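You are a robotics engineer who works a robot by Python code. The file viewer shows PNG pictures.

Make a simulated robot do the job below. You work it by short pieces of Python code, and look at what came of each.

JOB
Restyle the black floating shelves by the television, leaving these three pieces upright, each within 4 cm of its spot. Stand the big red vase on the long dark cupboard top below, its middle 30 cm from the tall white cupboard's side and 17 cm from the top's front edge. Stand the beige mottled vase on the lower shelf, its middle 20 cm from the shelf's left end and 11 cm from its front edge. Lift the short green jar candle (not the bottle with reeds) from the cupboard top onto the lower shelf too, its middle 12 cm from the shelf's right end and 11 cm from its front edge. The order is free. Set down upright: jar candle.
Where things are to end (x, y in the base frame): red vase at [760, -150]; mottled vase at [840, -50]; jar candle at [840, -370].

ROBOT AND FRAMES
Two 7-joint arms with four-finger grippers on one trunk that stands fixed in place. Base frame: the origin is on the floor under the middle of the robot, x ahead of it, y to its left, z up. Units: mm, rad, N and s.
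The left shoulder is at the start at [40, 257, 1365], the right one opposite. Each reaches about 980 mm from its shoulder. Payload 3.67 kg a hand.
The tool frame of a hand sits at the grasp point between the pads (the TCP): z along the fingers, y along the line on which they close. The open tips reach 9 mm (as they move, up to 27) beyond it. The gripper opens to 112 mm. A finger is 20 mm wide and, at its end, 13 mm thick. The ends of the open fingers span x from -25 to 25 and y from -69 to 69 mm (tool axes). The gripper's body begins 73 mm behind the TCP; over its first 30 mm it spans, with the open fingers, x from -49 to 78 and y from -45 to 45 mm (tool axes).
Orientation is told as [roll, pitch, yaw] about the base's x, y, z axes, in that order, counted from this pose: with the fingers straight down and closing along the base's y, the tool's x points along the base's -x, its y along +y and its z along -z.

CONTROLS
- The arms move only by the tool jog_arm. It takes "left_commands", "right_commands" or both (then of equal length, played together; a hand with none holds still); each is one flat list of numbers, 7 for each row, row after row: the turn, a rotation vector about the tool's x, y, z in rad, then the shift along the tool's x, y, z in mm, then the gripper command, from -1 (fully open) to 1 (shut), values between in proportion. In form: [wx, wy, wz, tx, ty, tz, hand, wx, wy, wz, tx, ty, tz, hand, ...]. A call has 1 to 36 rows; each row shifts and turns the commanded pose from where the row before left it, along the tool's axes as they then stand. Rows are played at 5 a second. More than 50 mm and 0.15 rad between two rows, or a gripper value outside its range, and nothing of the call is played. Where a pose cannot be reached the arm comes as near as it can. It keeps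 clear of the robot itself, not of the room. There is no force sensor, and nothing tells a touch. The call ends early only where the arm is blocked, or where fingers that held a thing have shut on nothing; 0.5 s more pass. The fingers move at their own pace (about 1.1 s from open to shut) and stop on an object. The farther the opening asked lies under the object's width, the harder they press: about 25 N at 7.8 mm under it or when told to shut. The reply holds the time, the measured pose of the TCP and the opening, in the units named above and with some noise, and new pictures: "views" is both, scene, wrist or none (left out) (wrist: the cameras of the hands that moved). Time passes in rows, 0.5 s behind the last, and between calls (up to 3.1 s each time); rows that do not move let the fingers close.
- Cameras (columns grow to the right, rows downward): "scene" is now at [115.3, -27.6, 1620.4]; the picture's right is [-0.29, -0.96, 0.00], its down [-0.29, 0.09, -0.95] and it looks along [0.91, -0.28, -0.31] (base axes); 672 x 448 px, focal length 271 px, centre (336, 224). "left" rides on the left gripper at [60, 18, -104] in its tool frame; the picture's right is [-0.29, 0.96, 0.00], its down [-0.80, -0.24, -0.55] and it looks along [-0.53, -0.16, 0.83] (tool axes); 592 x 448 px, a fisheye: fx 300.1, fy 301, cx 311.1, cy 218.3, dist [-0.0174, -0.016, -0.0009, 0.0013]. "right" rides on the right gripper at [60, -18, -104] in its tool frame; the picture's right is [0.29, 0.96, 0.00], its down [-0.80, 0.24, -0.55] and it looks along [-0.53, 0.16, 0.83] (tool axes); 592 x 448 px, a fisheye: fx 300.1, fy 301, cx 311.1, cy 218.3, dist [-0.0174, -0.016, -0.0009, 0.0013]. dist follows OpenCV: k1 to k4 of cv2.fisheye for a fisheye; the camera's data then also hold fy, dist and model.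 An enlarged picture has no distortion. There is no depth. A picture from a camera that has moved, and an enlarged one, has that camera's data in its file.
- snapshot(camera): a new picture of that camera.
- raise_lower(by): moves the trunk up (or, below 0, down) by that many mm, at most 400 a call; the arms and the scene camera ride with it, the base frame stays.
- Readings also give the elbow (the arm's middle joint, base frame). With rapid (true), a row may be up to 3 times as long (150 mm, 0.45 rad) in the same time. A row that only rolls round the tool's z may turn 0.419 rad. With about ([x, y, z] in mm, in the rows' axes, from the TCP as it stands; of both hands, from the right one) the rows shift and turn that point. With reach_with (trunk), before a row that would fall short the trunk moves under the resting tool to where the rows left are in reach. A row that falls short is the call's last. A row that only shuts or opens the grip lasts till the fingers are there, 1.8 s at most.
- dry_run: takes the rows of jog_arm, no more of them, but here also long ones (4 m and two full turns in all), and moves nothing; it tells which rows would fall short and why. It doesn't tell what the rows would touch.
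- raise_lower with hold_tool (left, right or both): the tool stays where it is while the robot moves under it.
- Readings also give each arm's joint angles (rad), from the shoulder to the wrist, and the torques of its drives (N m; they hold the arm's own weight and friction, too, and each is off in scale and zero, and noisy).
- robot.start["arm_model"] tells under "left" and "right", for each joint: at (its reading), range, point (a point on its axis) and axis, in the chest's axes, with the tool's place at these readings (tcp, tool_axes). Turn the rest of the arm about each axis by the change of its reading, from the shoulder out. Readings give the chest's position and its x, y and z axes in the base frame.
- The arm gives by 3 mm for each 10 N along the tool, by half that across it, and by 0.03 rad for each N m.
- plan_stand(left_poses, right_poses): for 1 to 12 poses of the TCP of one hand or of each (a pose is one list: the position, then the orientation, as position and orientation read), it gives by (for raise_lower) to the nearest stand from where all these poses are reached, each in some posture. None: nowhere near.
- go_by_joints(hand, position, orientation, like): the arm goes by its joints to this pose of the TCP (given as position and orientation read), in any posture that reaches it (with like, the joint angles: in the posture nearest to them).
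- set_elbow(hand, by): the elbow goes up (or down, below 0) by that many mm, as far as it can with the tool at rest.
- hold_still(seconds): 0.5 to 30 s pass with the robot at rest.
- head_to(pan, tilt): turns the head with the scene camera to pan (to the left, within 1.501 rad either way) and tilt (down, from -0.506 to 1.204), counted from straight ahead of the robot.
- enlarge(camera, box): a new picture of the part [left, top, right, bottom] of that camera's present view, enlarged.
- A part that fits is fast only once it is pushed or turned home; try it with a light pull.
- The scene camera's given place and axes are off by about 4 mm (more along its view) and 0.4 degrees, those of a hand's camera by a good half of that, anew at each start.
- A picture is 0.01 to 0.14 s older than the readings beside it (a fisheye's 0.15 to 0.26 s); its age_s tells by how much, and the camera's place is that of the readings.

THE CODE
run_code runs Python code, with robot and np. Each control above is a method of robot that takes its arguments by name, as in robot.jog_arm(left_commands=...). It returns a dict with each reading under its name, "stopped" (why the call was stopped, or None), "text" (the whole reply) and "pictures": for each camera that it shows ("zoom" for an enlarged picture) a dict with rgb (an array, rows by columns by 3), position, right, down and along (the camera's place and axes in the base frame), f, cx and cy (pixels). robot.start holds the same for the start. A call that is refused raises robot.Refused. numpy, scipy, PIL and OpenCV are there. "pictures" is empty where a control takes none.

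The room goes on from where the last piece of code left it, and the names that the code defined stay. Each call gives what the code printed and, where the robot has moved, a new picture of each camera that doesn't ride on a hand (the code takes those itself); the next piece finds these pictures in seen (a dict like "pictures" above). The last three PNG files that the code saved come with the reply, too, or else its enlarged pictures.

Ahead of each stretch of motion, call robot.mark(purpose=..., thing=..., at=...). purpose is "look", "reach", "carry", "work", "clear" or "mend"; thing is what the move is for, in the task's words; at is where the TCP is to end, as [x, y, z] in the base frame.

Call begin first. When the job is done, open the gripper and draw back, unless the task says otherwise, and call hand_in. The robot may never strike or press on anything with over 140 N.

Request:
begin()

```text
The code runs in /workdir/runs/start0.
t: 0.0
left_position: [333.8, 255.7, 1635.5]
left_orientation: [0.001, -0.002, 0.003]
left_finger_gap: 112.0
left_joint angles: [0.093, 2.505, 0.693, 1.597, -0.456, 2.012, -2.517]
left_joint torques: [8.46, 6.34, 5.82, -9.27, 0.07, 0.12, -0.03]
left_elbow: [39.8, 447.7, 1660.9]
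right_position: [450.5, -256.9, 1493.2]
right_orientation: [0.0, 0.001, 0.002]
right_finger_gap: 111.8
right_joint angles: [-0.321, 2.334, 0.885, 1.73, 2.37, -1.792, 0.721]
right_joint torques: [15.63, 7.3, 8.23, -6.88, -0.01, -0.36, -0.31]
right_elbow: [142.5, -494.5, 1605.2]
trunk travel left (down, up): [-485.0, 29.0]
chest position: [4.5, -1.2, 1364.1]
chest axes: [[1.0, 0.0, -0.0029], [0.0, 1.0, 0.0001], [0.0029, -0.0001, 1.0]]
head pan, tilt: [-0.293, 0.307]
at 0 s; pictures: scene
```

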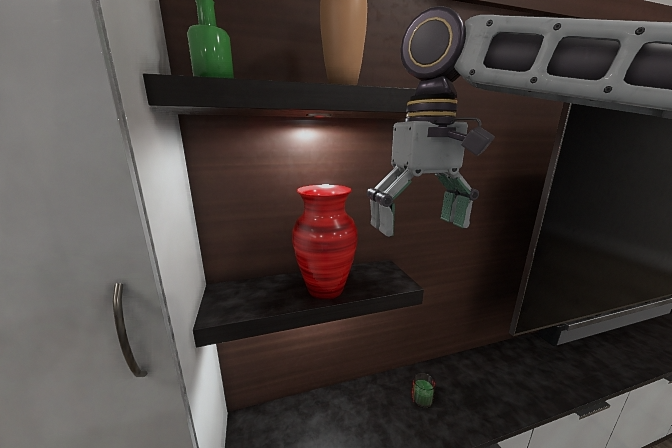

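```python
import json
s=robot.start
for k,v in s.items():
    if k not in('pictures','text'): print(k,v)
p=s['pictures']['scene']
print({k:v for k,v in p.items() if k!='rgb'})
from PIL import Image
Image.fromarray(p['rgb']).resize((1344,896),Image.LANCZOS).save('s0.png')
for c in('left','right'):
    r=robot.snapshot(camera=c)
    q=r['pictures'][c]
    print({k:v for k,v in q.items() if k!='rgb'})
    Image.fromarray(q['rgb']).save(c+'0.png')
```

```text
stopped None
t 0.0
left_position [333.8, 255.7, 1635.5]
left_orientation [0.001, -0.002, 0.003]
left_finger_gap 112.0
left_joint angles [0.093, 2.505, 0.693, 1.597, -0.456, 2.012, -2.517]
left_joint torques [8.46, 6.34, 5.82, -9.27, 0.07, 0.12, -0.03]
left_elbow [39.8, 447.7, 1660.9]
right_position [450.5, -256.9, 1493.2]
right_orientation [0.0, 0.001, 0.002]
right_finger_gap 111.8
right_joint angles [-0.321, 2.334, 0.885, 1.73, 2.37, -1.792, 0.721]
right_joint torques [15.63, 7.3, 8.23, -6.88, -0.01, -0.36, -0.31]
right_elbow [142.5, -494.5, 1605.2]
trunk travel left (down, up) [-485.0, 29.0]
chest position [4.5, -1.2, 1364.1]
chest axes [[1.0, 0.0, -0.0029], [0.0, 1.0, 0.0001], [0.0029, -0.0001, 1.0]]
head pan, tilt [-0.293, 0.307]
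arm_model {'left': {'at': [0.09215, 2.5049, 0.69272, 1.59628, -0.45588, 2.01184, -2.51746], 'range': [[-1.15192, 2.96706], [-0.40143, 2.56563], [-2.56563, 2.56563], [0.03491, 2.51327], [-2.86234, 2.86234], [-2.00713, 2.00713], [-3.00197, 3.00197]], 'point': [[36.0, 181.3, 1.0], [36.0, 256.7, 1.0], [28.0, 319.4, 85.4], [32.8, 449.2, 296.9], [124.4, 400.4, 378.2], [323.2, 256.8, 495.2], [323.5, 256.8, 440.2]], 'axis': [[0.0, -1.0, 0.0001], [0.9955, 0.0, 0.095], [0.0764, -0.5947, -0.8003], [0.6792, 0.6186, -0.3949], [-0.7316, 0.5284, -0.4306], [0.5844, 0.8114, 0.0027], [-0.005, 0.0002, 1.0]], 'slides': [False, False, False, False, False, False, False], 'tcp': [324.3, 256.8, 273.7], 'tool_axes': [[-1.0, 0.0001, -0.005], [0.0001, 1.0, -0.0002], [0.005, -0.0002, -1.0]]}, 'right': {'at': [-0.32201, 2.33385, 0.88523, 1.73032, 2.36998, -1.79315, 0.72012], 'range': [[-1.15192, 2.96706], [-0.40143, 2.56563], [-2.56563, 2.56563], [0.03491, 2.51327], [-2.86234, 2.86234], [-2.00713, 2.00713], [-3.00197, 3.00197]], 'point': [[36.0, -180.9, 1.0], [36.0, -256.3, 1.1], [58.9, -332.5, 70.3], [137.3, -493.0, 242.5], [241.9, -431.1, 293.8], [440.8, -256.4, 354.7], [441.1, -256.4, 299.7]], 'axis': [[0.0, -1.0, 0.0001], [-0.9495, 0.0, 0.3137], [0.2168, -0.7226, 0.6564], [-0.5915, 0.4377, 0.6772], [0.7323, 0.643, 0.2241], [0.6592, -0.7519, 0.0033], [0.005, -0.0001, -1.0]], 'slides': [False, False, False, False, False, False, False], 'tcp': [441.9, -256.4, 133.2], 'tool_axes': [[-1.0, 0.0003, -0.005], [0.0003, 1.0, -0.0001], [0.005, -0.0001, -1.0]]}}
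{'position': array([ 115.3,  -27.6, 1620.4]), 'right': array([-2.897e-01, -9.571e-01,  7.000e-04]), 'down': array([-0.2926,  0.0878, -0.9522]), 'along': array([ 0.9113, -0.276 , -0.3055]), 'f': 271.3, 'cx': 336.0, 'cy': 224.0, 'age_s': 0.045}
{'position': array([ 273.2,  275.2, 1739.2]), 'right': array([2.890e-01, 9.573e-01, 9.000e-04]), 'down': array([ 0.7972, -0.2412,  0.5535]), 'along': array([ 0.5301, -0.1592, -0.8329]), 'f': 300.1, 'cx': 311.1, 'cy': 218.3, 'fy': 301.0, 'dist': array([-0.0174, -0.016 , -0.0009,  0.0013]), 'model': 'fisheye', 'age_s': 0.226}
{'position': array([ 389.8, -276.2, 1597.3]), 'right': array([-2.888e-01,  9.574e-01,  3.000e-04]), 'down': array([0.797 , 0.2402, 0.5542]), 'along': array([ 0.5305,  0.1603, -0.8324]), 'f': 300.1, 'cx': 311.1, 'cy': 218.3, 'fy': 301.0, 'dist': array([-0.0174, -0.016 , -0.0009,  0.0013]), 'model': 'fisheye', 'age_s': 0.175}
at 0 s; pictures: s0.png, left0.png, right0.png
```

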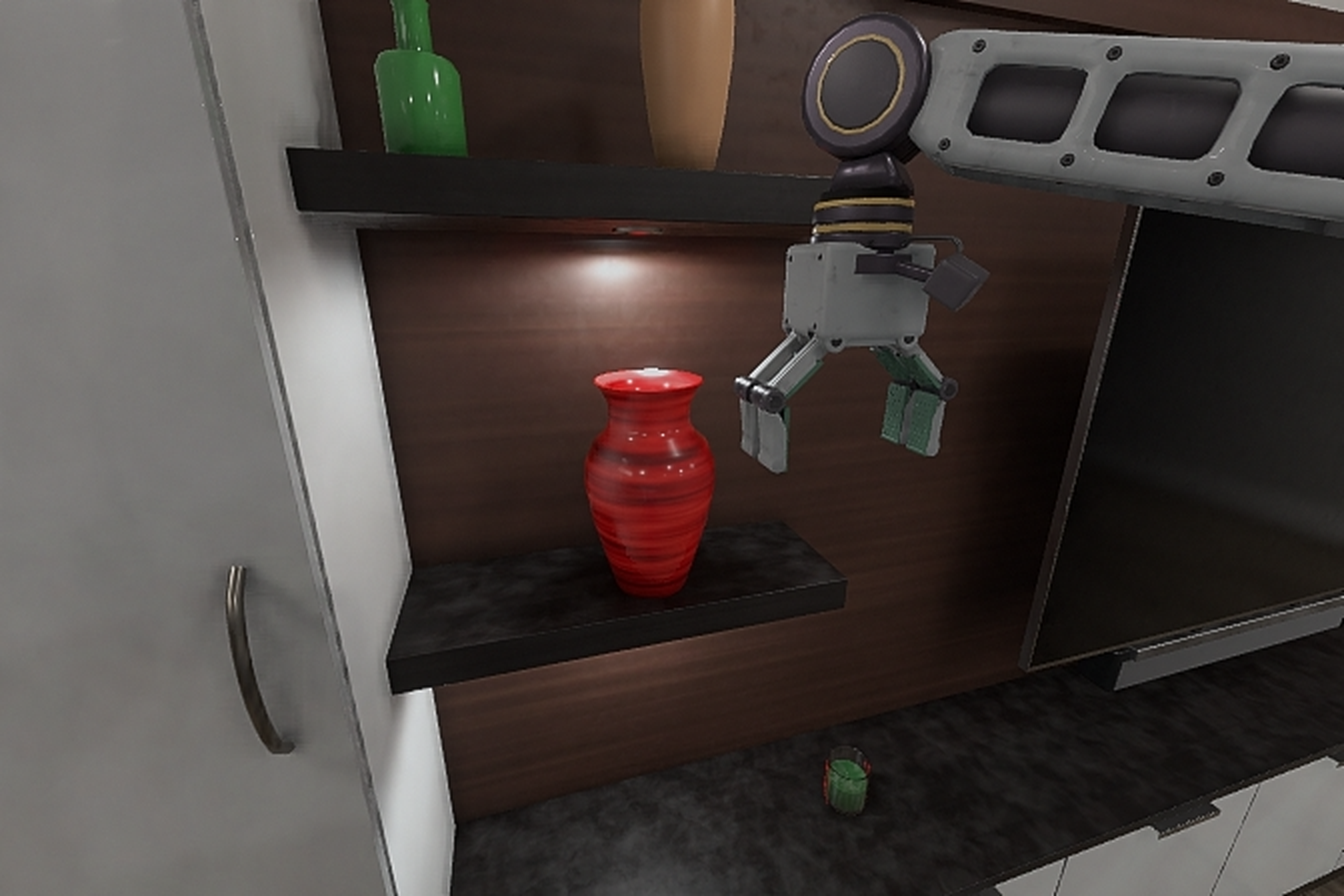

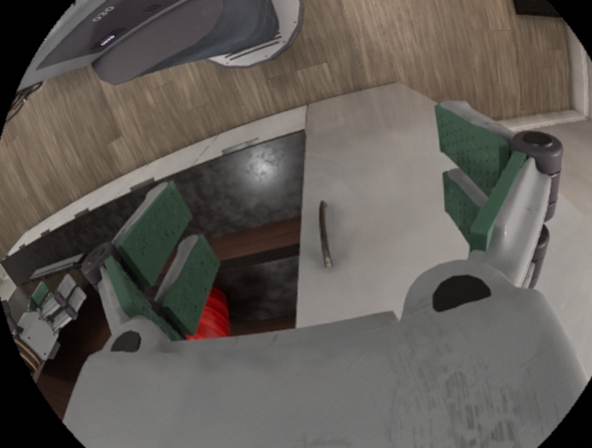

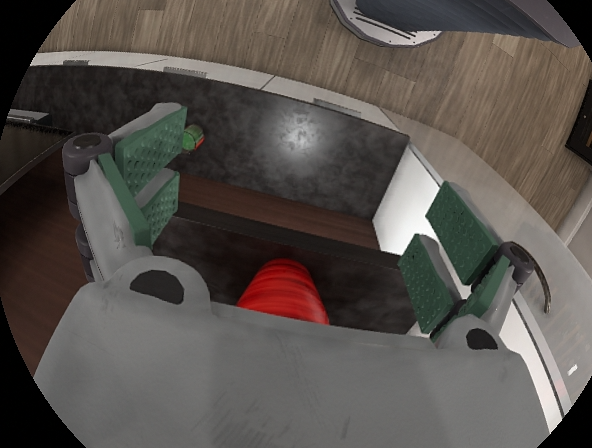

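```python
import cv2, pickle
from scipy.spatial.transform import Rotation as Rot
def ray(p,u,v):
    if p.get('model')=='fisheye':
        K=np.array([[p['f'],0,p['cx']],[0,p['fy'],p['cy']],[0,0,1]])
        x,y=cv2.fisheye.undistortPoints(np.array([[[u,v]]],float),K,np.array(p['dist']))[0,0]
    else:
        x=(u-p['cx'])/p['f']; y=(v-p['cy'])/p.get('fy',p['f'])
    d=np.array(p['along'])+x*np.array(p['right'])+y*np.array(p['down'])
    return np.array(p['position'],float),d/np.linalg.norm(d)
def proj(p,X):
    X=np.atleast_2d(np.array(X,float))-np.array(p['position'])
    c=np.stack([X@np.array(p['right']),X@np.array(p['down']),X@np.array(p['along'])],1)
    if p.get('model')=='fisheye':
        r=np.hypot(c[:,0],c[:,1]);th=np.arctan2(r,c[:,2]);k=p['dist']
        td=th*(1+k[0]*th**2+k[1]*th**4+k[2]*th**6+k[3]*th**8)
        return np.stack([p['cx']+p['f']*td*c[:,0]/r,p['cy']+p['fy']*td*c[:,1]/r],1)
    return np.stack([p['cx']+p['f']*c[:,0]/c[:,2],p['cy']+p.get('fy',p['f'])*c[:,1]/c[:,2]],1)
def hit(p,u,v,ax,val):
    o,d=ray(p,u,v); return o+d*(val-o[ax])/d[ax]
def tri(*obs):
    A=np.zeros((3,3));b=np.zeros(3);R=[]
    for p,u,v in obs:
        o,d=ray(p,u,v);M=np.eye(3)-np.outer(d,d);A+=M;b+=M@o;R.append((o,M))
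    X=np.linalg.solve(A,b)
    return X.round(1),[round(float(np.linalg.norm(M@(X-o))),1) for o,M in R]
def save(p,n,k=1):
    im=Image.fromarray(p['rgb'])
    if k!=1: im=im.resize((int(im.width*k),int(im.height*k)),Image.LANCZOS)
    im.save(n)
def zoom(cam,box,n=None,g=1):
    z=robot.enlarge(camera=cam,box=box)['pictures']['zoom']
    if n:
        Image.fromarray((255*(z['rgb']/255.)**g).astype(np.uint8)).save(n)
    return z
np.set_printoptions(suppress=True,precision=3,linewidth=150)
S0=s['pictures']['scene']
L0=robot.snapshot(camera='left')['pictures']['left']
R0=robot.snapshot(camera='right')['pictures']['right']
zA=zoom('scene',[260,170,400,310],'a.png',0.7)
zB=zoom('scene',[390,360,460,420],'b.png',0.7)
zC=zoom('right',[160,110,230,170],'c.png',0.7)
for z in (zA,zB,zC): print(z['rgb'].shape,{k:v for k,v in z.items() if k!='rgb'})
```

```text
(448, 672, 3) {'position': array([ 115.3,  -27.6, 1620.4]), 'right': array([-0.29 , -0.957,  0.001]), 'down': array([-0.293,  0.088, -0.952]), 'along': array([ 0.911, -0.276, -0.305]), 'f': 868.1, 'cx': 355.2, 'cy': 172.8, 'age_s': 0.045}
(448, 672, 3) {'position': array([ 115.3,  -27.6, 1620.4]), 'right': array([-0.29 , -0.957,  0.001]), 'down': array([-0.293,  0.088, -0.952]), 'along': array([ 0.911, -0.276, -0.305]), 'f': 2025.6, 'cx': -328.5, 'cy': -1015.5, 'age_s': 0.045}
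(592, 592, 3) {'position': array([ 389.8, -276.2, 1597.3]), 'right': array([-0.289,  0.957,  0.   ]), 'down': array([0.797, 0.24 , 0.554]), 'along': array([ 0.53 ,  0.16 , -0.832]), 'f': 1932.4, 'cx': 1133.3, 'cy': 861.3, 'age_s': 0.175}
at 0 s; pictures: a.png, b.png, c.png
```

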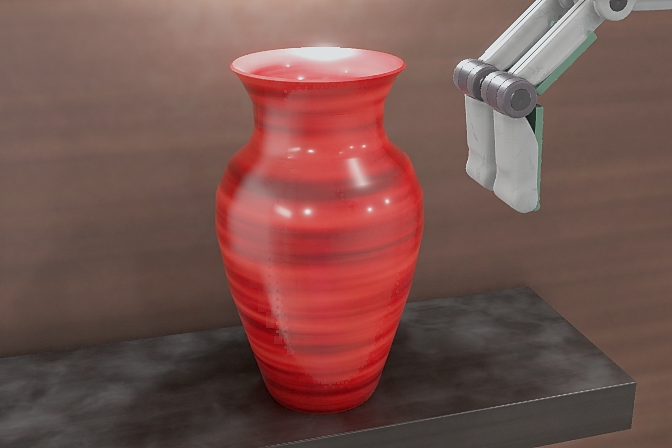

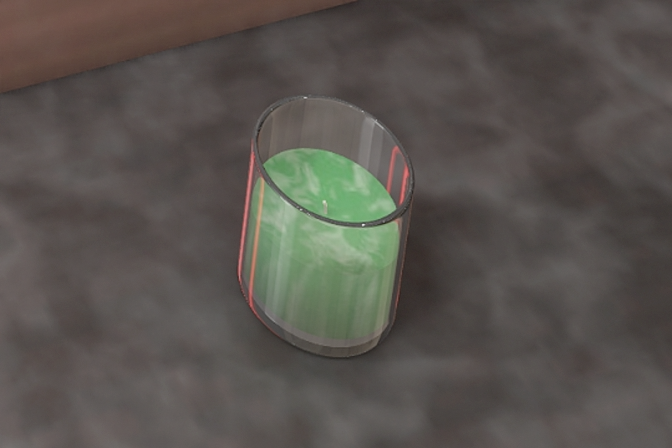

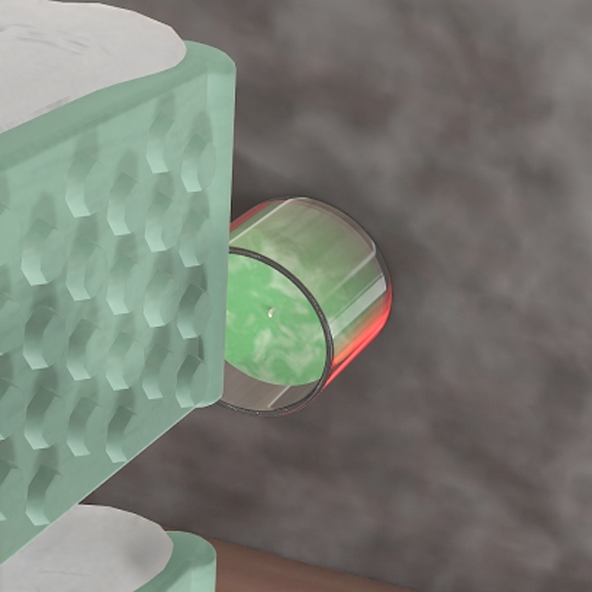

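```python
print('wick',tri((zB,325,202),(zC,270,314)))
zs={}
zs['sl']=zoom('scene',[170,260,290,360],'a.png',0.6)
zs['rl']=zoom('right',[340,110,460,290],'b.png',0.6)
zs['ll']=zoom('left',[220,90,380,290],'c.png',0.6)
zs['sr']=zoom('scene',[350,240,450,320])
zs['sb']=zoom('scene',[170,348,320,448])
zs['su']=zoom('scene',[120,50,240,130])
zs['sf']=zoom('scene',[480,320,672,448])
zs['sh']=zoom('scene',[80,270,200,390])
robot.mark(purpose='look',thing='beige mottled vase')
r=robot.head_to(pan=-0.2,tilt=-0.15)
S1=r['pictures']['scene']
print(r['text'])
```

```text
wick (array([ 774.9, -574.1,  718.8]), [0.1, 0.1])
t: 1.3
left_position: [333.6, 256.1, 1635.3]
left_orientation: [0.001, 0.0, 0.003]
left_finger_gap: 112.0
left_joint angles: [0.093, 2.505, 0.693, 1.597, -0.456, 2.012, -2.517]
left_joint torques: [8.28, 6.65, 5.87, -9.25, 0.06, 0.14, -0.03]
left_elbow: [39.8, 447.7, 1660.9]
right_position: [450.2, -256.5, 1492.9]
right_orientation: [0.0, 0.003, 0.002]
right_finger_gap: 111.8
right_joint angles: [-0.323, 2.334, 0.885, 1.731, 2.37, -1.792, 0.721]
right_joint torques: [15.55, 7.7, 7.9, -7.11, -0.03, -0.37, -0.29]
right_elbow: [142.5, -494.5, 1605.2]
trunk travel left (down, up): [-485.0, 29.0]
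chest position: [4.5, -1.2, 1364.1]
chest axes: [[1.0, 0.0, -0.0029], [0.0, 1.0, 0.0001], [0.0029, -0.0001, 1.0]]
head pan, tilt: [-0.201, -0.148]
at 1 s; pictures: scene, a.png, b.png, c.png
```

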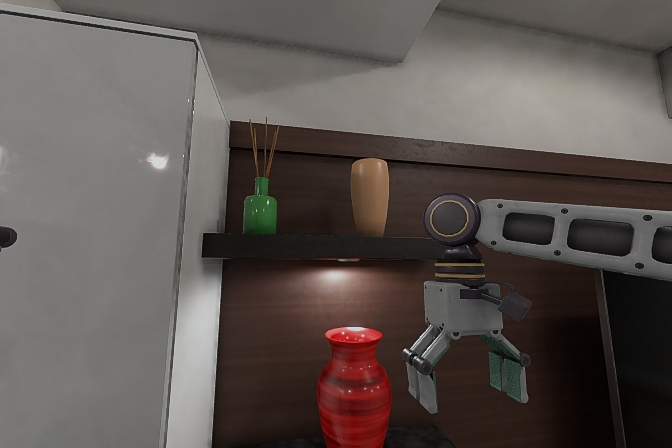

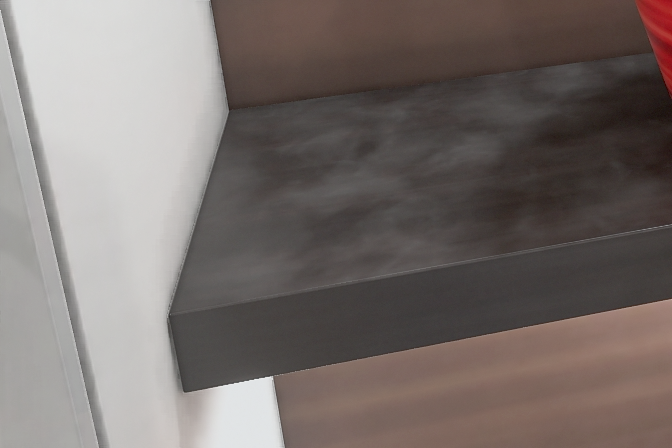

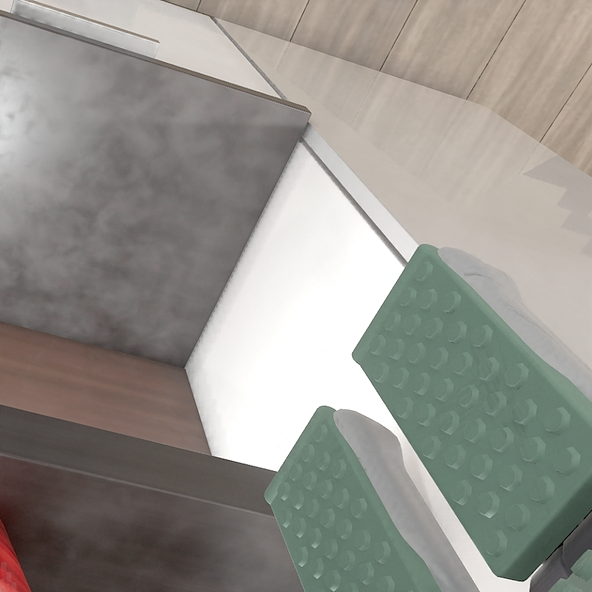

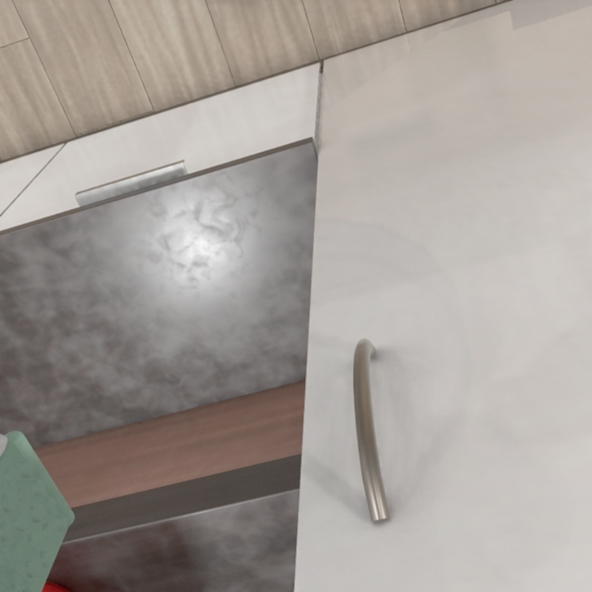

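```python
zV=zoom('scene',[310,145,430,265],'a.png',0.7)
def sv(z,n,g=0.6): Image.fromarray((255*(z['rgb']/255.)**g).astype(np.uint8)).save(n)
sv(zs['sb'],'b.png'); sv(zs['sr'],'c.png')
print({k:v for k,v in zV.items() if k!='rgb'})
print('cupboard front-left corner',tri((zs['rl'],310,114),(zs['ll'],312,143)))
```

```text
{'position': array([ 109.7,  -17.4, 1662.4]), 'right': array([-0.199, -0.98 ,  0.   ]), 'down': array([ 0.142, -0.029, -0.989]), 'along': array([ 0.97 , -0.197,  0.145]), 'f': 1012.8, 'cx': 209.1, 'cy': 294.9, 'age_s': 0.027}
cupboard front-left corner (array([592.6, 151.4, 613.4]), [2.9, 2.9])
at 1 s; pictures: a.png, b.png, c.png
```

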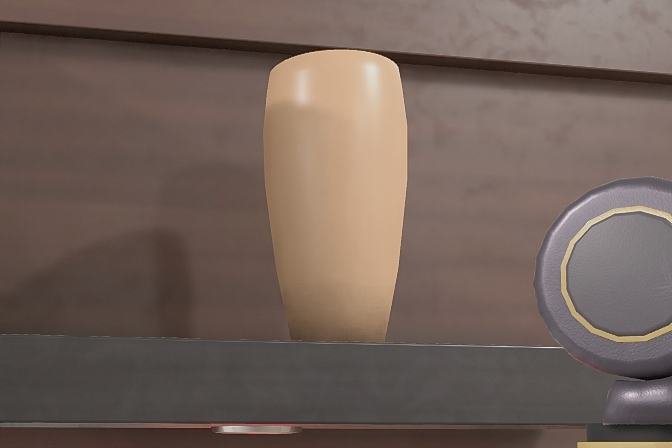

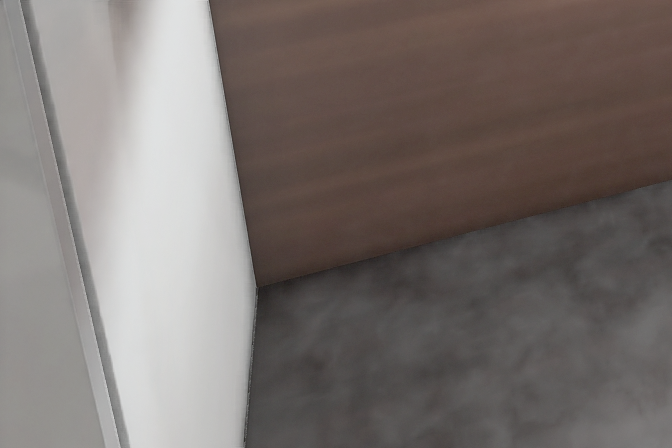

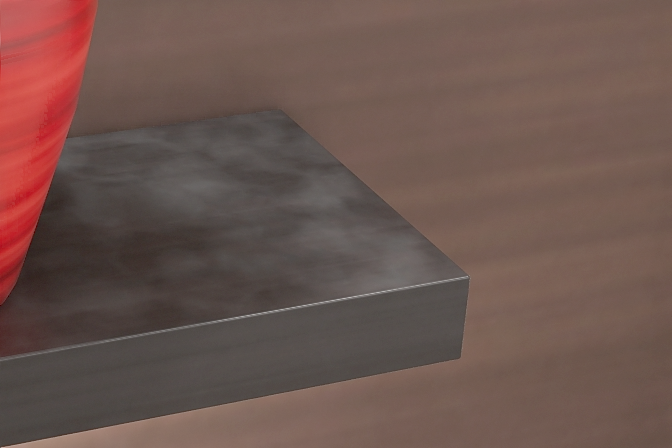

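```python
print('back-left corner top',tri((zs['rl'],185,368),(zs['sb'],257,286)))
print(hit(zs['sb'],257,286,1,150),hit(zs['rl'],185,368,1,150),hit(zs['rl'],310,114,1,150))
print('shelf FL top',hit(zs['sl'],171,316,0,730),hit(zs['sl'],171,316,1,150))
print('shelf FL bot',hit(zs['sl'],184,393,0,730))
print('shelf BL top',hit(zs['sl'],229,108,1,150))
print('shelf FR top',hit(zs['sr'],469,277,0,730),hit(zs['sr'],469,277,1,-490))
print('shelf FR bot',hit(zs['sr'],461,358,0,730))
print('shelf BR top',hit(zs['sr'],281,109,1,-490))
# shelf front top edge as seen by wrist cams
print(hit(zs['rl'],0,456,0,730),hit(zs['rl'],268,513,0,730),hit(zs['ll'],65,541,0,730),hit(zs['ll'],298,489,0,730))
print('bottom',hit(zs['rl'],0,404,0,730),hit(zs['rl'],275,470,0,730),hit(zs['ll'],72,509,0,730),hit(zs['ll'],300,456,0,730))
print('upper shelf',hit(S1,202,233,0,730),hit(S1,202,257,0,730),hit(S0,143,73.5,0,730),hit(S0,148,105,0,730),hit(zV,338,342,0,730),hit(zV,338,424,0,730))
print(tri((S1,202,233),(S0,143,73.5)))
print('upper shelf back under',hit(S0,178.5,114.5,1,150))
zRv=zoom('right',[230,240,340,335],'a.png',0.6)
zLv=zoom('left',[170,270,250,350],'b.png',0.6)
zA1=zoom('scene',[290,318,420,448],'c.png',0.7)
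```

```text
back-left corner top (array([935.8, 138. , 656.2]), [3.3, 3.3])
[986.865 150.    600.537] [952.374 150.    622.227] [589.327 150.    614.741]
shelf FL top [ 730.     142.372 1180.027] [ 757.588  150.    1160.263]
shelf FL bot [ 730.     143.239 1129.767]
shelf BL top [ 982.811  150.    1165.306]
shelf FR top [ 730.    -492.046 1180.104] [ 727.293 -490.    1182.043]
shelf FR bot [ 730.    -492.812 1129.064]
shelf BR top [ 942.542 -490.    1184.209]
[ 730.    -176.956 1174.579] [ 730.      11.853 1169.14 ] [ 730.    -126.924 1172.5  ] [ 730.     106.778 1175.7  ]
bottom [ 730.    -177.232 1119.304] [ 730.      31.576 1118.561] [ 730.    -133.197 1125.54 ] [ 730.     107.147 1128.044]
upper shelf [ 730.     147.925 1727.266] [ 730.     144.522 1676.491] [ 730.     143.482 1727.143] [ 730.     145.215 1675.744] [ 730.    -228.231 1727.14 ] [ 730.    -227.243 1674.733]
(array([ 739.8,  148.4, 1728.6]), [2.1, 2.1])
upper shelf back under [ 986.281  150.    1677.429]
at 1 s; pictures: a.png, b.png, c.png
```

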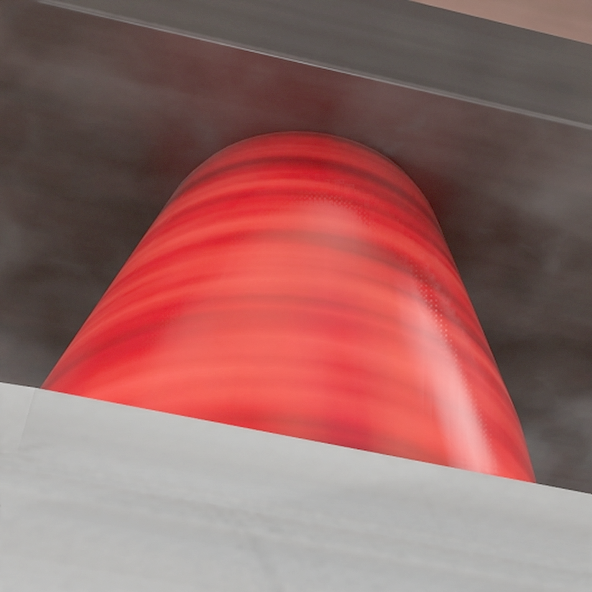

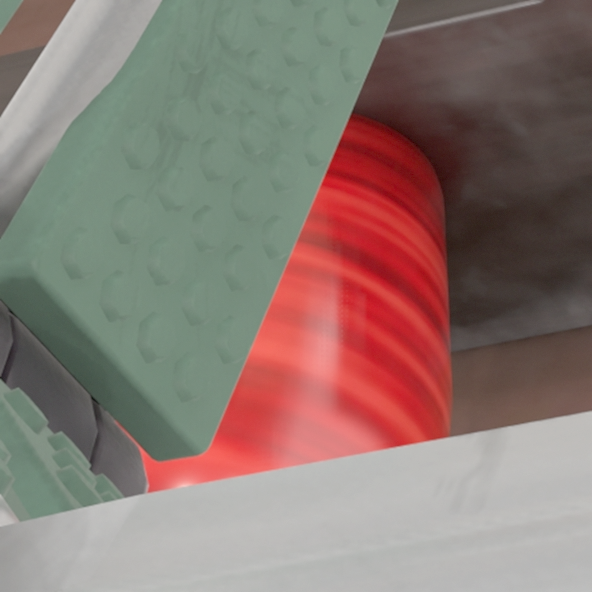

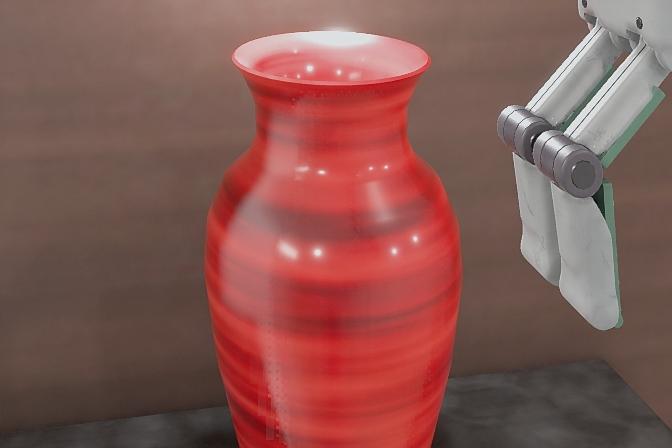

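```python
from scipy.optimize import least_squares
def adj(p,e):
    Rm=np.stack([p['right'],p['down'],p['along']],1)
    q=dict(p); q['position']=np.array(p['position'])+Rm@e[:3]
    R2=Rm@Rot.from_rotvec(e[3:]).as_matrix()
    q['right'],q['down'],q['along']=R2.T
    return q
names=['xs','yl','yr','zl','t','zu','xw','zc','xf','wx','wy','wz']
g0=np.array([730,150,-490,1177,50,1727,950,625,590,775,-574,718.])
def build(g):
    xs,yl,yr,zl,t,zu,xw,zc,xf,wx,wy,wz=g
    pts=[('s',zs['sl'],(171,316),(xs,yl,zl)),('s',zs['sl'],(184,393),(xs,yl,zl-t)),('s',zs['sl'],(229,108),(xw,yl,zl)),
    ('s',zs['sr'],(469,277),(xs,yr,zl)),('s',zs['sr'],(461,358),(xs,yr,zl-t)),('s',zs['sr'],(281,109),(xw,yr,zl)),
    ('s',zs['sb'],(257,286),(xw,yl,zc)),('r',zs['rl'],(185,368),(xw,yl,zc)),('r',zs['rl'],(310,114),(xf,yl,zc)),('l',zs['ll'],(312,143),(xf,yl,zc)),
    ('s',S1,(202,233),(xs,yl,zu)),('s',S0,(143,73.5),(xs,yl,zu)),('s',S0,(148,105),(xs,yl,zu-t)),('s',S0,(178.5,114.5),(xw,yl,zu-t)),
    ('s',zB,(325,202),(wx,wy,wz)),('r',zC,(270,314),(wx,wy,wz))]
    lines=[('r',zs['rl'],(0,456),xs,zl),('r',zs['rl'],(268,513),xs,zl),('l',zs['ll'],(65,541),xs,zl),('l',zs['ll'],(298,489),xs,zl),
    ('r',zs['rl'],(0,404),xs,zl-t),('r',zs['rl'],(275,470),xs,zl-t),('l',zs['ll'],(72,509),xs,zl-t),('l',zs['ll'],(300,456),xs,zl-t),
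    ('r',zs['rl'],(0,322),xw,zc),('l',zs['ll'],(304,381),xw,zc),('l',zs['ll'],(35,450),xw,zc),('s',zs['sb'],(671,179),xw,zc),('s',zB,(0,93),xw,zc),('s',zB,(355,0),xw,zc),
    ('r',zs['rl'],(0,16),xf,zc),('l',zs['ll'],(0,235),xf,zc),('s',S0,(498,443),xf,zc),('s',S0,(670,378),xf,zc),('s',zV,(338,342),xs,zu),('s',zV,(338,424),xs,zu-t),
    ('r',zRv,(40,3),xs,zl),('r',zRv,(590,128),xs,zl),('l',zLv,(386,37),xs,zl),('l',zLv,(452,352),xw,zl),('l',zLv,(590,326),xw,zl),('r',zC,(215,541),xw,zc),('r',zC,(400,591),xw,zc)]
    return pts,lines
def res(v):
    E={'s':v[:6],'r':v[6:12],'l':v[12:18]};g=v[18:]
    pts,lines=build(g);o=[]
    for c,p,uv,X in pts:
        q=adj(p,E[c]); sig=max(1.0,p['f']*0.0015)
        o+=list((proj(q,X)[0]-uv)/sig)
    for c,p,uv,x,z in lines:
        q=adj(p,E[c]);oo,d=ray(q,*uv);n=np.cross(d,[0,1,0]);n/=np.linalg.norm(n)
        D=np.array([x,oo[1],z])-oo
        o.append(n@D/np.linalg.norm(D)/max(1/p['f'],0.0015))
    o+=list(v[:3]/4)+list(v[3:6]/0.007)+list(v[6:9]/2.5)+list(v[9:12]/0.005)+list(v[12:15]/2.5)+list(v[15:18]/0.005)
    o+=[(g[0]-730)/3,(g[1]-150)/3,(g[2]+490)/3,(g[8]-590)/3]
    return np.array(o)
f=least_squares(res,np.r_[np.zeros(18),g0],x_scale='jac')
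sd=np.sqrt(np.diag(np.linalg.inv(f.jac.T@f.jac)))
print(f.x[:18].reshape(3,6))
for n,a,b in zip(names,f.x[18:],sd[18:]): print(n,round(a,1),round(b,1))
print(f.fun.round(1))
E={'s':f.x[:6],'r':f.x[6:12],'l':f.x[12:18]}
```

```text
[[-0.474  4.78   1.421 -0.004 -0.006 -0.002]
 [ 0.085  0.246 -0.35  -0.001  0.002  0.004]
 [-0.345  0.49  -0.534  0.003 -0.003 -0.004]]
xs 732.7 2.0
yl 149.6 2.0
yr -489.7 2.4
zl 1170.0 3.3
t 51.7 0.7
zu 1719.9 2.3
xw 953.7 2.9
zc 625.7 6.2
xf 587.1 2.0
wx 784.6 5.0
wy -578.6 4.8
wz 696.4 9.5
[-1.6 -0.9 -0.3 -0.3  0.8  0.5  0.6  0.8 -0.1  1.1 -0.1  0.2  0.6 -0.4 -1.3  0.2  0.8 -0.9 -0.2 -0.2  1.  -0.1 -0.6  0.3  0.5  0.3 -0.3 -0.5  0.7
  0.1  0.3  0.5 -1.9  1.4  1.7  0.5  1.   0.6 -0.5 -1.2 -0.3 -0.2 -1.4 -0.2 -0.2 -0.8 -0.6  1.   2.2  2.7 -0.3  0.3 -0.5 -0.3 -0.7  0.5  0.2  0.9
  0.  -0.1  1.2  0.4 -0.6 -0.8 -0.3  0.   0.1 -0.1 -0.3  0.3  0.7 -0.1  0.2 -0.2  0.6 -0.5 -0.7  0.9 -0.1  0.1 -1. ]
at 1 s; pictures: none, as the robot has not moved
```

```python
aA,aA1,aV,aB=[adj(z,E['s']) for z in (zA,zA1,zV,zB)]
aRv=adj(zRv,E['r']);aLv=adj(zLv,E['l']);aC=adj(zC,E['r'])
def fitcirc(obs,x0,zfix=None):
    def rr(v):
        z=v[3] if zfix is None else zfix
        o=[]
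        th=np.linspace(0,2*np.pi,1440)
        C=np.stack([v[0]+v[2]*np.cos(th),v[1]+v[2]*np.sin(th),z+0*th],1)
        for p,uvs in obs:
            P=proj(p,C).astype(np.float32)
            for uv in uvs:
                o.append(cv2.pointPolygonTest(P.reshape(-1,1,2),(float(uv[0]),float(uv[1])),True)/p['f']*1000)
        return np.array(o)
    f=least_squares(rr,x0,diff_step=1e-4)
    return f.x.round(1),f.fun.round(1)
print('red base',fitcirc([(aA,[(272,397),(290,408),(320,413),(350,409),(372,396)]),(aRv,[(175,195),(225,147),(295,131),(370,148),(425,198)]),(aLv,[(355,114),(410,140),(440,185)])],[820,-220,48],1171))
print('red rim',fitcirc([(aA,[(230.5,66),(405.5,64),(318,47),(318,83),(270,51),(270,80),(370,50),(370,79)]),(aA1,[(232,57),(431.5,59),(330,31),(330,85.5),(280,35),(280,81),(385,36),(385,81)])],[820,-220,70,1480]))
print('candle rim',fitcirc([(aB,[(252,140),(305,95),(414,185),(362,228),(275,186),(385,126),(270,105),(400,216)]),(aC,[(230,247),(300,280),(333,350),(310,401),(262,416),(225,407)])],[780,-575,36,720]))
print('candle base',fitcirc([(aB,[(238,275),(262,322),(300,348),(340,358),(380,345),(394,318)]),(aC,[(262,203),(297,197),(345,213),(380,250),(392,295)])],[780,-575,36,630]))
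```

```text
red base (array([ 815.5, -203.4,   51.8]), array([-0.5,  1. ,  1.6,  1.2,  1. , -0.4, -0.2, -0.8, -0.5, -0.6, -0.5, -0.4,  0.9]))
red rim (array([ 815.3, -202.7,   73.7, 1477.3]), array([ 0.3,  1.5, -1.4, -1.3, -0.4, -0.7, -1.2, -0.7,  0.9, -0.2, -1.3, -1.1,  0.1, -1.3, -1.5,  0.5]))
candle rim (array([ 783.9, -579. ,   39.2,  726.1]), array([-1.3, -0.1,  0.8, -0.2,  0.8,  0.8, -1.2, -0.5, -0.7, -0.2,  0.7,  1.1,  0.2, -0.1]))
candle base (array([ 785.8, -580.1,   39.6,  637.3]), array([-0.5, -0.2,  0.4, -0. , -0. ,  0.7, -0.4, -0.2, -0.3, -0. ,  0.6]))
at 1 s; pictures: none, as the robot has not moved
```

```python
def profile(p,mask,ax,zr):
    # largest radius whose circle projects inside the mask
    out=[]
    th=np.linspace(0,2*np.pi,180)
    for z in zr:
        best=0
        for r in np.arange(10,110,0.5):
            P=proj(p,np.stack([ax[0]+r*np.cos(th),ax[1]+r*np.sin(th),z+0*th],1)).round().astype(int)
            ok=(P[:,0]>=0)&(P[:,0]<mask.shape[1])&(P[:,1]>=0)&(P[:,1]<mask.shape[0])
            if mask[P[ok,1],P[ok,0]].mean()>0.97: best=r
        out.append((int(z),best))
    return out
def fill(m):
    m=cv2.morphologyEx(m.astype(np.uint8),cv2.MORPH_CLOSE,np.ones((3,3)))
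    c,_=cv2.findContours(m,cv2.RETR_EXTERNAL,cv2.CHAIN_APPROX_NONE);c=max(c,key=cv2.contourArea)
    o=np.zeros_like(m);cv2.drawContours(o,[c],-1,1,-1);return o
im=zA['rgb'].astype(float); mA=fill((im[...,0]>2.0*im[...,1])&(im[...,0]>60))
im=zV['rgb'].astype(float); mV=fill((im[...,0]>105)&(im[...,0]>1.25*im[...,2]))
Image.fromarray(np.hstack([mA,mV])*255).save('a.png')
print(profile(aA,mA,(815.4,-203),range(1180,1480,10)))
for v in range(70,345,15):
    xs=np.where(mV[v])[0]
    if len(xs)==0: continue
    o,d1=ray(aV,xs[0]-.5,v);o,d2=ray(aV,xs[-1]+.5,v)
    a1=np.arctan2(d1[1],d1[0]);a2=np.arctan2(d2[1],d2[0]);am=(a1+a2)/2
    row=[v,xs[0],xs[-1]]
    for X in (800,840):
        D=(X-o[0])/np.cos(am);dm=(d1+d2)/2
        row+=['|',round(o[1]+D*np.sin(am),1),round(o[2]+D*dm[2]/np.hypot(dm[0],dm[1])),round(2*D*np.sin((a1-a2)/2),1)]
    print(*row)
```

```text
[(1180, np.float64(52.5)), (1190, np.float64(52.0)), (1200, np.float64(59.0)), (1210, np.float64(62.5)), (1220, np.float64(65.0)), (1230, np.float64(68.0)), (1240, np.float64(71.0)), (1250, np.float64(74.0)), (1260, np.float64(77.0)), (1270, np.float64(80.0)), (1280, np.float64(82.5)), (1290, np.float64(84.5)), (1300, np.float64(86.0)), (1310, np.float64(88.0)), (1320, np.float64(89.5)), (1330, np.float64(91.0)), (1340, np.float64(92.0)), (1350, np.float64(91.0)), (1360, np.float64(90.5)), (1370, np.float64(88.0)), (1380, np.float64(84.0)), (1390, np.float64(80.0)), (1400, np.float64(70.0)), (1410, np.float64(60.5)), (1420, np.float64(56.0)), (1430, np.float64(54.5)), (1440, np.float64(55.5)), (1450, np.float64(56.5)), (1460, np.float64(41.0)), (1470, 0)]
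70 271 398 | -246.9 1929 93.9 | -260.2 1945 99.4
85 268 401 | -246.7 1918 98.1 | -260.0 1933 103.8
100 266 403 | -246.5 1906 100.8 | -259.8 1921 106.6
115 265 405 | -246.7 1895 102.7 | -260.0 1908 108.7
130 263 407 | -246.5 1883 105.4 | -259.8 1896 111.5
145 264 407 | -246.7 1872 104.4 | -260.0 1884 110.5
160 264 407 | -246.5 1861 104.2 | -259.9 1872 110.3
175 265 407 | -246.8 1849 103.3 | -260.1 1860 109.3
190 266 406 | -246.6 1838 101.6 | -260.0 1849 107.5
205 268 404 | -246.5 1827 98.5 | -259.8 1837 104.3
220 270 403 | -246.7 1816 96.2 | -260.1 1825 101.8
235 272 401 | -246.6 1805 93.1 | -259.9 1813 98.6
250 280 399 | -248.7 1794 85.8 | -262.2 1802 90.8
265 281 398 | -248.6 1783 84.2 | -262.0 1790 89.1
280 287 395 | -249.6 1772 77.7 | -263.1 1778 82.2
295 303 392 | -254.4 1761 64.1 | -268.2 1767 67.8
310 323 390 | -261.1 1750 48.3 | -275.3 1756 51.2
325 348 387 | -269.3 1740 28.4 | -283.9 1744 30.1
at 1 s; pictures: a.png
```

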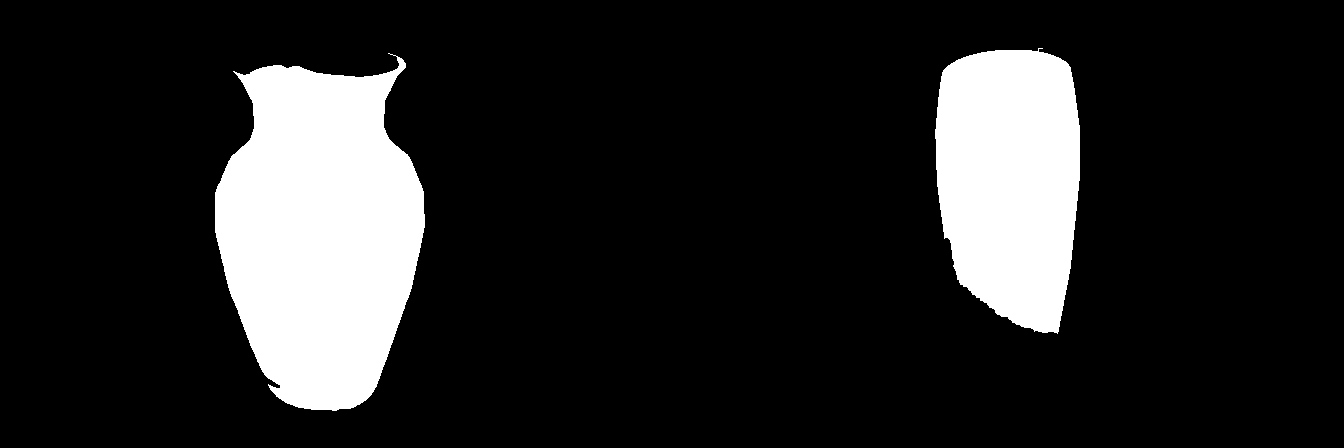

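```python
zN=zoom('scene',[310,320,400,380],'a.png',0.8)
zG=zoom('scene',[370,260,560,425],'b.png',0.7)
AM=robot.start['arm_model']['right']
def fk(q,chest=np.array([4.5,-1.2,1364.1]),CA=np.array([[1.0,0.0,-0.0029],[0.0,1.0,0.0001],[0.0029,-0.0001,1.0]]),full=False):
    Rm=np.eye(3);t=np.zeros(3);pts=[]
    for i in range(7):
        p=np.array(AM['point'][i]);a=np.array(AM['axis'][i]);a/=np.linalg.norm(a)
        pts.append(Rm@p+t)
        Ri=Rot.from_rotvec(a*(q[i]-AM['at'][i])).as_matrix()
        t=t+Rm@(p-Ri@p);Rm=Rm@Ri
    P=chest+CA.T@(Rm@np.array(AM['tcp'])+t);T=CA.T@Rm@np.array(AM['tool_axes']).T
    if full: return P,T,[chest+CA.T@x for x in pts]
    return P,T
B0=np.diag([-1.,1,-1])
def o2R(o): return Rot.from_euler('xyz',o).as_matrix()@B0
def R2o(Rm): return Rot.from_matrix(Rm@B0).as_euler('xyz')
print(fk(r['right_joint angles'],full=True))
aG=adj(zG,E['s']);aN=adj(zN,E['s'])
import inspect
print([m for m in dir(robot) if not m.startswith('_')])
d=robot.dry_run(right_commands=[0,0,1.57,0,0,0,-1]);print(d)
```

```text
(array([ 446.984, -257.363, 1495.338]), array([[-1.   ,  0.001,  0.001],
       [ 0.001,  1.   ,  0.   ],
       [-0.001,  0.   , -1.   ]]), [array([  40.503, -182.1  , 1364.978]), array([  40.503, -257.5  , 1365.07 ]), array([  63.676, -333.696, 1434.184]), array([ 142.758, -494.188, 1606.08 ]), array([ 247.558, -432.226, 1656.894]), array([ 446.66 , -257.425, 1716.841]), array([ 446.767, -257.409, 1661.84 ])])
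['Refused', 'start']
{'stopped': None, 'text': 'every row is in reach', 'every row is in reach': '', 'pictures': {}}
at 1 s; pictures: scene, a.png, b.png
```

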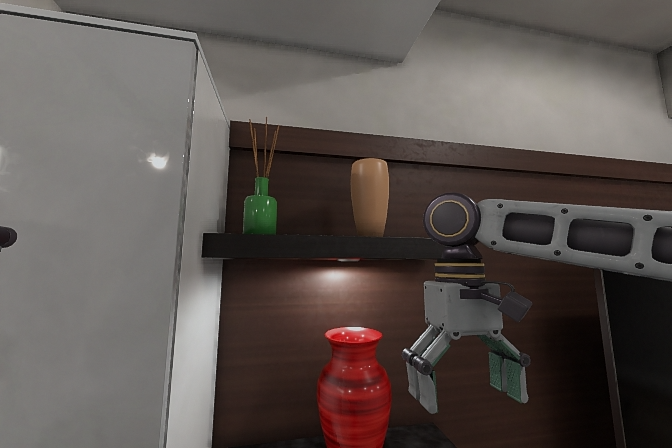

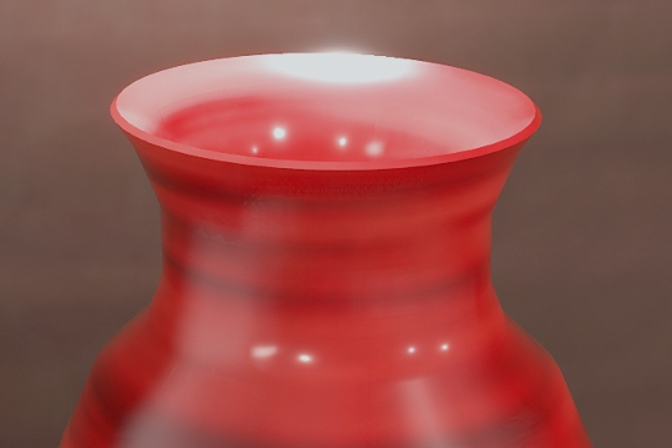

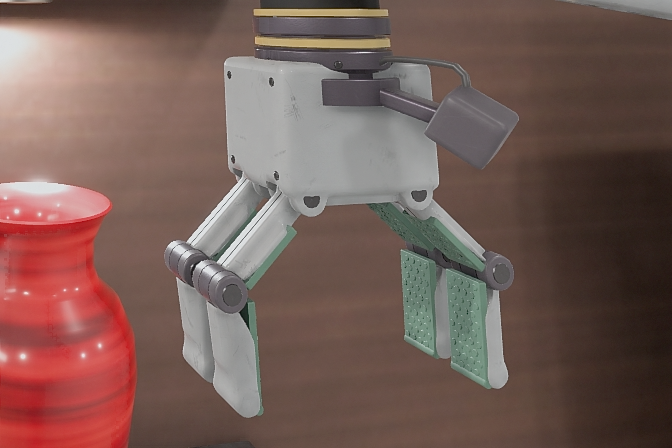

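```python
TCP=np.array([450.3,-256.7,1493.0])
for n,uv,y in[('pad tip near',(489,389),-56),('pad top near',(484,281),-56),('pad tip far',(404,340),-56),('pad top far',(401,249),-56),('other tip',(262,413),56)]:
    print(n,hit(aG,*uv,1,TCP[1]+y)-TCP, hit(zG,*uv,1,TCP[1]+y)-TCP)
for n,uv,x in[('pad tip near',(489,389),-25),('pad top near',(484,281),-25),('other tip',(262,413),-25),('knuckle',(231,295),-26),('knuckle',(502,274),-26),('root',(311,200),-30),('root',(419,195),-30),('bodytop',(290,68),-30),('bodytop',(430,67),-30),('cam',(485,169),-65),('cam',(519,117),-75),('cam',(465,86),-65),('cam',(424,132),-65)]:
    print(n,hit(aG,*uv,0,TCP[0]+x)-TCP,hit(zG,*uv,0,TCP[0]+x)-TCP)
ax=np.array([815.4,-203])
def sil(p,u,v,ax):
    o,d=ray(p,u,v);t=((ax-o[:2])@d[:2])/(d[:2]@d[:2]);X=o+t*d;return round(float(np.linalg.norm(X[:2]-ax)),1),round(X[2],1)
for uv in[(109,110),(130,140),(148,175),(161,208),(163,280),(150,308),(102,352),(543,118),(522,146),(505,188),(492,215),(491,280),(504,315),(552,360)]:
    print(uv,sil(aN,*uv,ax))
def Rt(az,tilt,roll):
    # fingers lean 'tilt' from straight down toward azimuth az; roll 0: camera on top/far side, +90: camera on ... 
    z=np.array([np.sin(tilt)*np.cos(az),np.sin(tilt)*np.sin(az),-np.cos(tilt)])
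    x=np.array([np.cos(tilt)*np.cos(az),np.cos(tilt)*np.sin(az),np.sin(tilt)])
    M=np.stack([x,np.cross(z,x),z],1)
    return M@Rot.from_rotvec([0,0,roll]).as_matrix()
D=np.radians
RG=np.array(AM['range'])
def ik(P,T,q0,dz=0,w=0.3):
    def rr(q):
        p,t=fk(q,chest=np.array([4.5,-1.2,1364.1+dz]))
        m=(q-RG.mean(1))/(RG[:,1]-RG[:,0])*2
        return np.r_[(p-P),300*Rot.from_matrix(T.T@t).as_rotvec(),w*(q-q0),0.3*m**5]
    f=least_squares(rr,np.clip(q0,RG[:,0]+1e-3,RG[:,1]-1e-3),bounds=(RG[:,0],RG[:,1]))
    return f.x,np.linalg.norm(f.fun[:6])
from scipy.spatial.transform import Slerp
def sim(q,poses):
    P0,T0=fk(q);dz0=0
    for P,T,dz in poses:
        sl=Slerp([0,1],Rot.from_matrix([T0,T]));em=0
        for s_ in np.linspace(0,1,12)[1:]:
            q,e=ik(P0+(np.array(P)-P0)*s_,sl(s_).as_matrix(),q,dz0+(dz-dz0)*s_);em=max(em,e)
        print(P,q.round(2),round(em,1),'elbow',fk(q,chest=np.array([4.5,-1.2,1364.1+dz]),full=True)[2][3].round())
        P0,T0,dz0=np.array(P,float),T,dz
q0=np.array(r['right_joint angles'])
for roll in(90,-90):
    T=Rt(0,D(33),D(roll));print(roll,T[:,0])
    sim(q0,[([755,-203,1465],T,0),([550,-190,1485],T,0),([550,-160,950],T,0),([700,-150,925],T,0),([785,-579,690],Rt(D(-15),D(60),0),-200),([840,-370,1230],Rt(D(-5),D(60),0),-200),([820,-253,1785],Rt(0,D(90),0),0),([840,-50,1235],Rt(D(10),D(90),0),0)])
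```

```text
pad tip near [-27.273 -56.     -5.975] [-31.531 -56.      0.011]
pad top near [-29.677 -56.     41.028] [-34.239 -56.     46.84 ]
pad tip far [ 24.574 -56.     -6.449] [ 19.764 -56.     -0.07 ]
pad top far [ 21.997 -56.     39.351] [ 16.881 -56.     45.518]
other tip [-24.827  56.     -6.7  ] [-29.349  56.      0.019]
pad tip near [-25.    -58.157  -7.223] [-25.    -62.24   -3.568]
pad top near [-25.    -60.474  39.151] [-25.    -64.905  43.144]
other tip [-25.     56.101  -6.605] [-25.     53.439  -2.348]
knuckle [-26.     68.836  42.025] [-26.     66.069  46.605]
knuckle [-26.    -69.694  41.993] [-26.    -74.291  45.96 ]
root [-30.     30.465  80.558] [-30.     27.043  85.224]
root [-30.    -24.851  80.289] [-30.    -29.038  84.744]
bodytop [-30.     37.334 138.116] [-30.     33.69  143.315]
bodytop [-30.    -36.097 137.7  ] [-30.    -40.826 142.688]
cam [-65.    -27.415  98.851] [-65.    -31.937 103.218]
cam [-75.    -36.211 121.091] [-75.    -41.121 125.613]
cam [-65.   -21.16 132.74] [-65.    -25.805 137.512]
cam [-65.      0.492 114.563] [-65.     -3.668 119.198]
(109, 110) (73.9, np.float64(1476.3))
(130, 140) (66.7, np.float64(1466.3))
(148, 175) (60.5, np.float64(1454.8))
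(161, 208) (56.0, np.float64(1444.1))
(163, 280) (55.2, np.float64(1421.0))
(150, 308) (59.5, np.float64(1412.2))
(102, 352) (75.5, np.float64(1398.9))
(543, 118) (73.5, np.float64(1476.5))
(522, 146) (66.3, np.float64(1467.0))
(505, 188) (60.4, np.float64(1453.2))
(492, 215) (55.9, np.float64(1444.3))
(491, 280) (55.3, np.float64(1423.6))
(504, 315) (59.4, np.float64(1412.9))
(552, 360) (74.9, np.float64(1400.2))
90 [ 0. -1.  0.]
[755, -203, 1465] [-1.12  2.57  1.57  1.22  1.49 -1.45 -0.92] 7.3 elbow [ 322. -422. 1500.]
[550, -190, 1485] [-0.58  2.3   1.19  1.87  1.81 -1.43 -0.61] 0.0 elbow [ 192. -498. 1574.]
[550, -160, 950] [-1.15  2.57  0.54  2.07  0.66 -0.72  0.41] 34.7 elbow [ 329. -435. 1463.]
[700, -150, 925] [-1.15  2.57  0.56  1.79  0.92 -0.48  0.09] 110.0 elbow [ 329. -435. 1464.]
[785, -579, 690] [-1.15  2.51  0.    1.42 -0.29 -0.41 -0.12] 131.6 elbow [ 314. -464. 1251.]
[840, -370, 1230] [-0.86  2.42  0.87  1.29  1.44 -0.67 -2.35] 93.4 elbow [ 266. -472. 1331.]
[820, -253, 1785] [-0.93  2.57  1.57  1.06  1.   -0.76 -2.41] 18.3 elbow [ 291. -422. 1551.]
[840, -50, 1235] [-1.15  2.57  0.85  1.69 -0.15 -0.73 -0.9 ] 94.4 elbow [ 331. -428. 1471.]
-90 [0. 1. 0.]
[755, -203, 1465] [-1.12  2.57  1.57  1.22  1.49 -1.45  2.22] 7.3 elbow [ 322. -422. 1500.]
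[550, -190, 1485] [-0.56  2.31  1.17  1.87  1.83 -1.42  2.53] 0.0 elbow [ 189. -497. 1578.]
[550, -160, 950] [-1.15  2.57  0.6   1.92  1.16 -0.63  3.  ] 77.0 elbow [ 330. -434. 1465.]
[700, -150, 925] [-1.15  2.57  0.57  1.75  1.13 -0.46  3.  ] 112.4 elbow [ 330. -434. 1464.]
[785, -579, 690] [-1.15  2.51  0.01  1.43  2.86  0.41  3.  ] 131.7 elbow [ 313. -465. 1251.]
[840, -370, 1230] [-0.65  2.57  0.32  1.25  2.67 -0.29  3.  ] 93.6 elbow [ 247. -440. 1386.]
[820, -253, 1785] [-0.63  2.57  0.89  0.98  2.32 -0.31  3.  ] 99.2 elbow [ 238. -428. 1603.]
[840, -50, 1235] [-1.15  2.57  0.82  1.68  2.86  0.72  2.36] 99.0 elbow [ 331. -429. 1470.]
at 1 s; pictures: none, as the robot has not moved
```

```python
def rows_between(P0,T0,P1,T1,g):
    return list(Rot.from_matrix(T0.T@T1).as_rotvec())+list(T0.T@(np.array(P1)-P0))+[g]
def dry(poses,P0=None,T0=None):
    P0=np.array(st['right_position']) if P0 is None else P0
    T0=o2R(st['right_orientation']) if T0 is None else T0
    rows=[]
    for P,T in poses:
        rows+=rows_between(P0,T0,P,T,-1);P0,T0=np.array(P,float),T
    return robot.dry_run(right_commands=[float(x) for x in rows])['text']
st=r
for roll in (90,-90):
    T=Rt(0,D(30),D(roll))
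    print(roll,dry([([690,-203,1540],T),([755,-203,1465],T),([550,-190,1485],T),([550,-160,950],T),([700,-150,925],T)]))
rng=np.random.default_rng(0)
def allik(P,T,dz=0,q2s=(0.3,0.6,0.9,1.2,1.45,1.7,2.0,2.3)):
    for q2 in q2s:
        sols=[]
        for k in range(12):
            def rr(v):
                q=np.r_[v[0],q2,v[1:]];p,t=fk(q,chest=np.array([4.5,-1.2,1364.1+dz]))
                return np.r_[(p-P),300*Rot.from_matrix(T.T@t).as_rotvec()]
            idx=[0,2,3,4,5,6]
            f=least_squares(rr,rng.uniform(RG[idx,0],RG[idx,1]),bounds=(RG[idx,0],RG[idx,1]),max_nfev=40)
            if f.cost<0.5:
                q=np.r_[f.x[0],q2,f.x[1:]]
                if not any(np.abs(q-s_).max()<0.05 for s_ in sols): sols.append(q)
        for q in sols: print(q.round(2),fk(q,chest=np.array([4.5,-1.2,1364.1+dz]),full=True)[2][3].round())
allik(np.array([690,-203,1540]),Rt(0,D(30),D(90)))
```

```text
90 right hand would fall short: row 1, 2, 4, 5 (row 1: joint 2 at its end (1 is at the shoulder); short by 10.0 mm and 0.07 rad; another posture of the arm reaches the last pose; with reach_with the robot looks for a place from which the rows are in reach)
-90 right hand would fall short: row 1, 2, 4, 5 (row 1: joint 2 at its end (1 is at the shoulder); short by 5.0 mm and 0.035 rad; another posture of the arm reaches the last pose; with reach_with the robot looks for a place from which the rows are in reach)
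[ 2.7   0.3  -2.56  1.21 -0.69  1.2   2.01] [ 211. -344. 1662.]
at 1 s; pictures: scene
```

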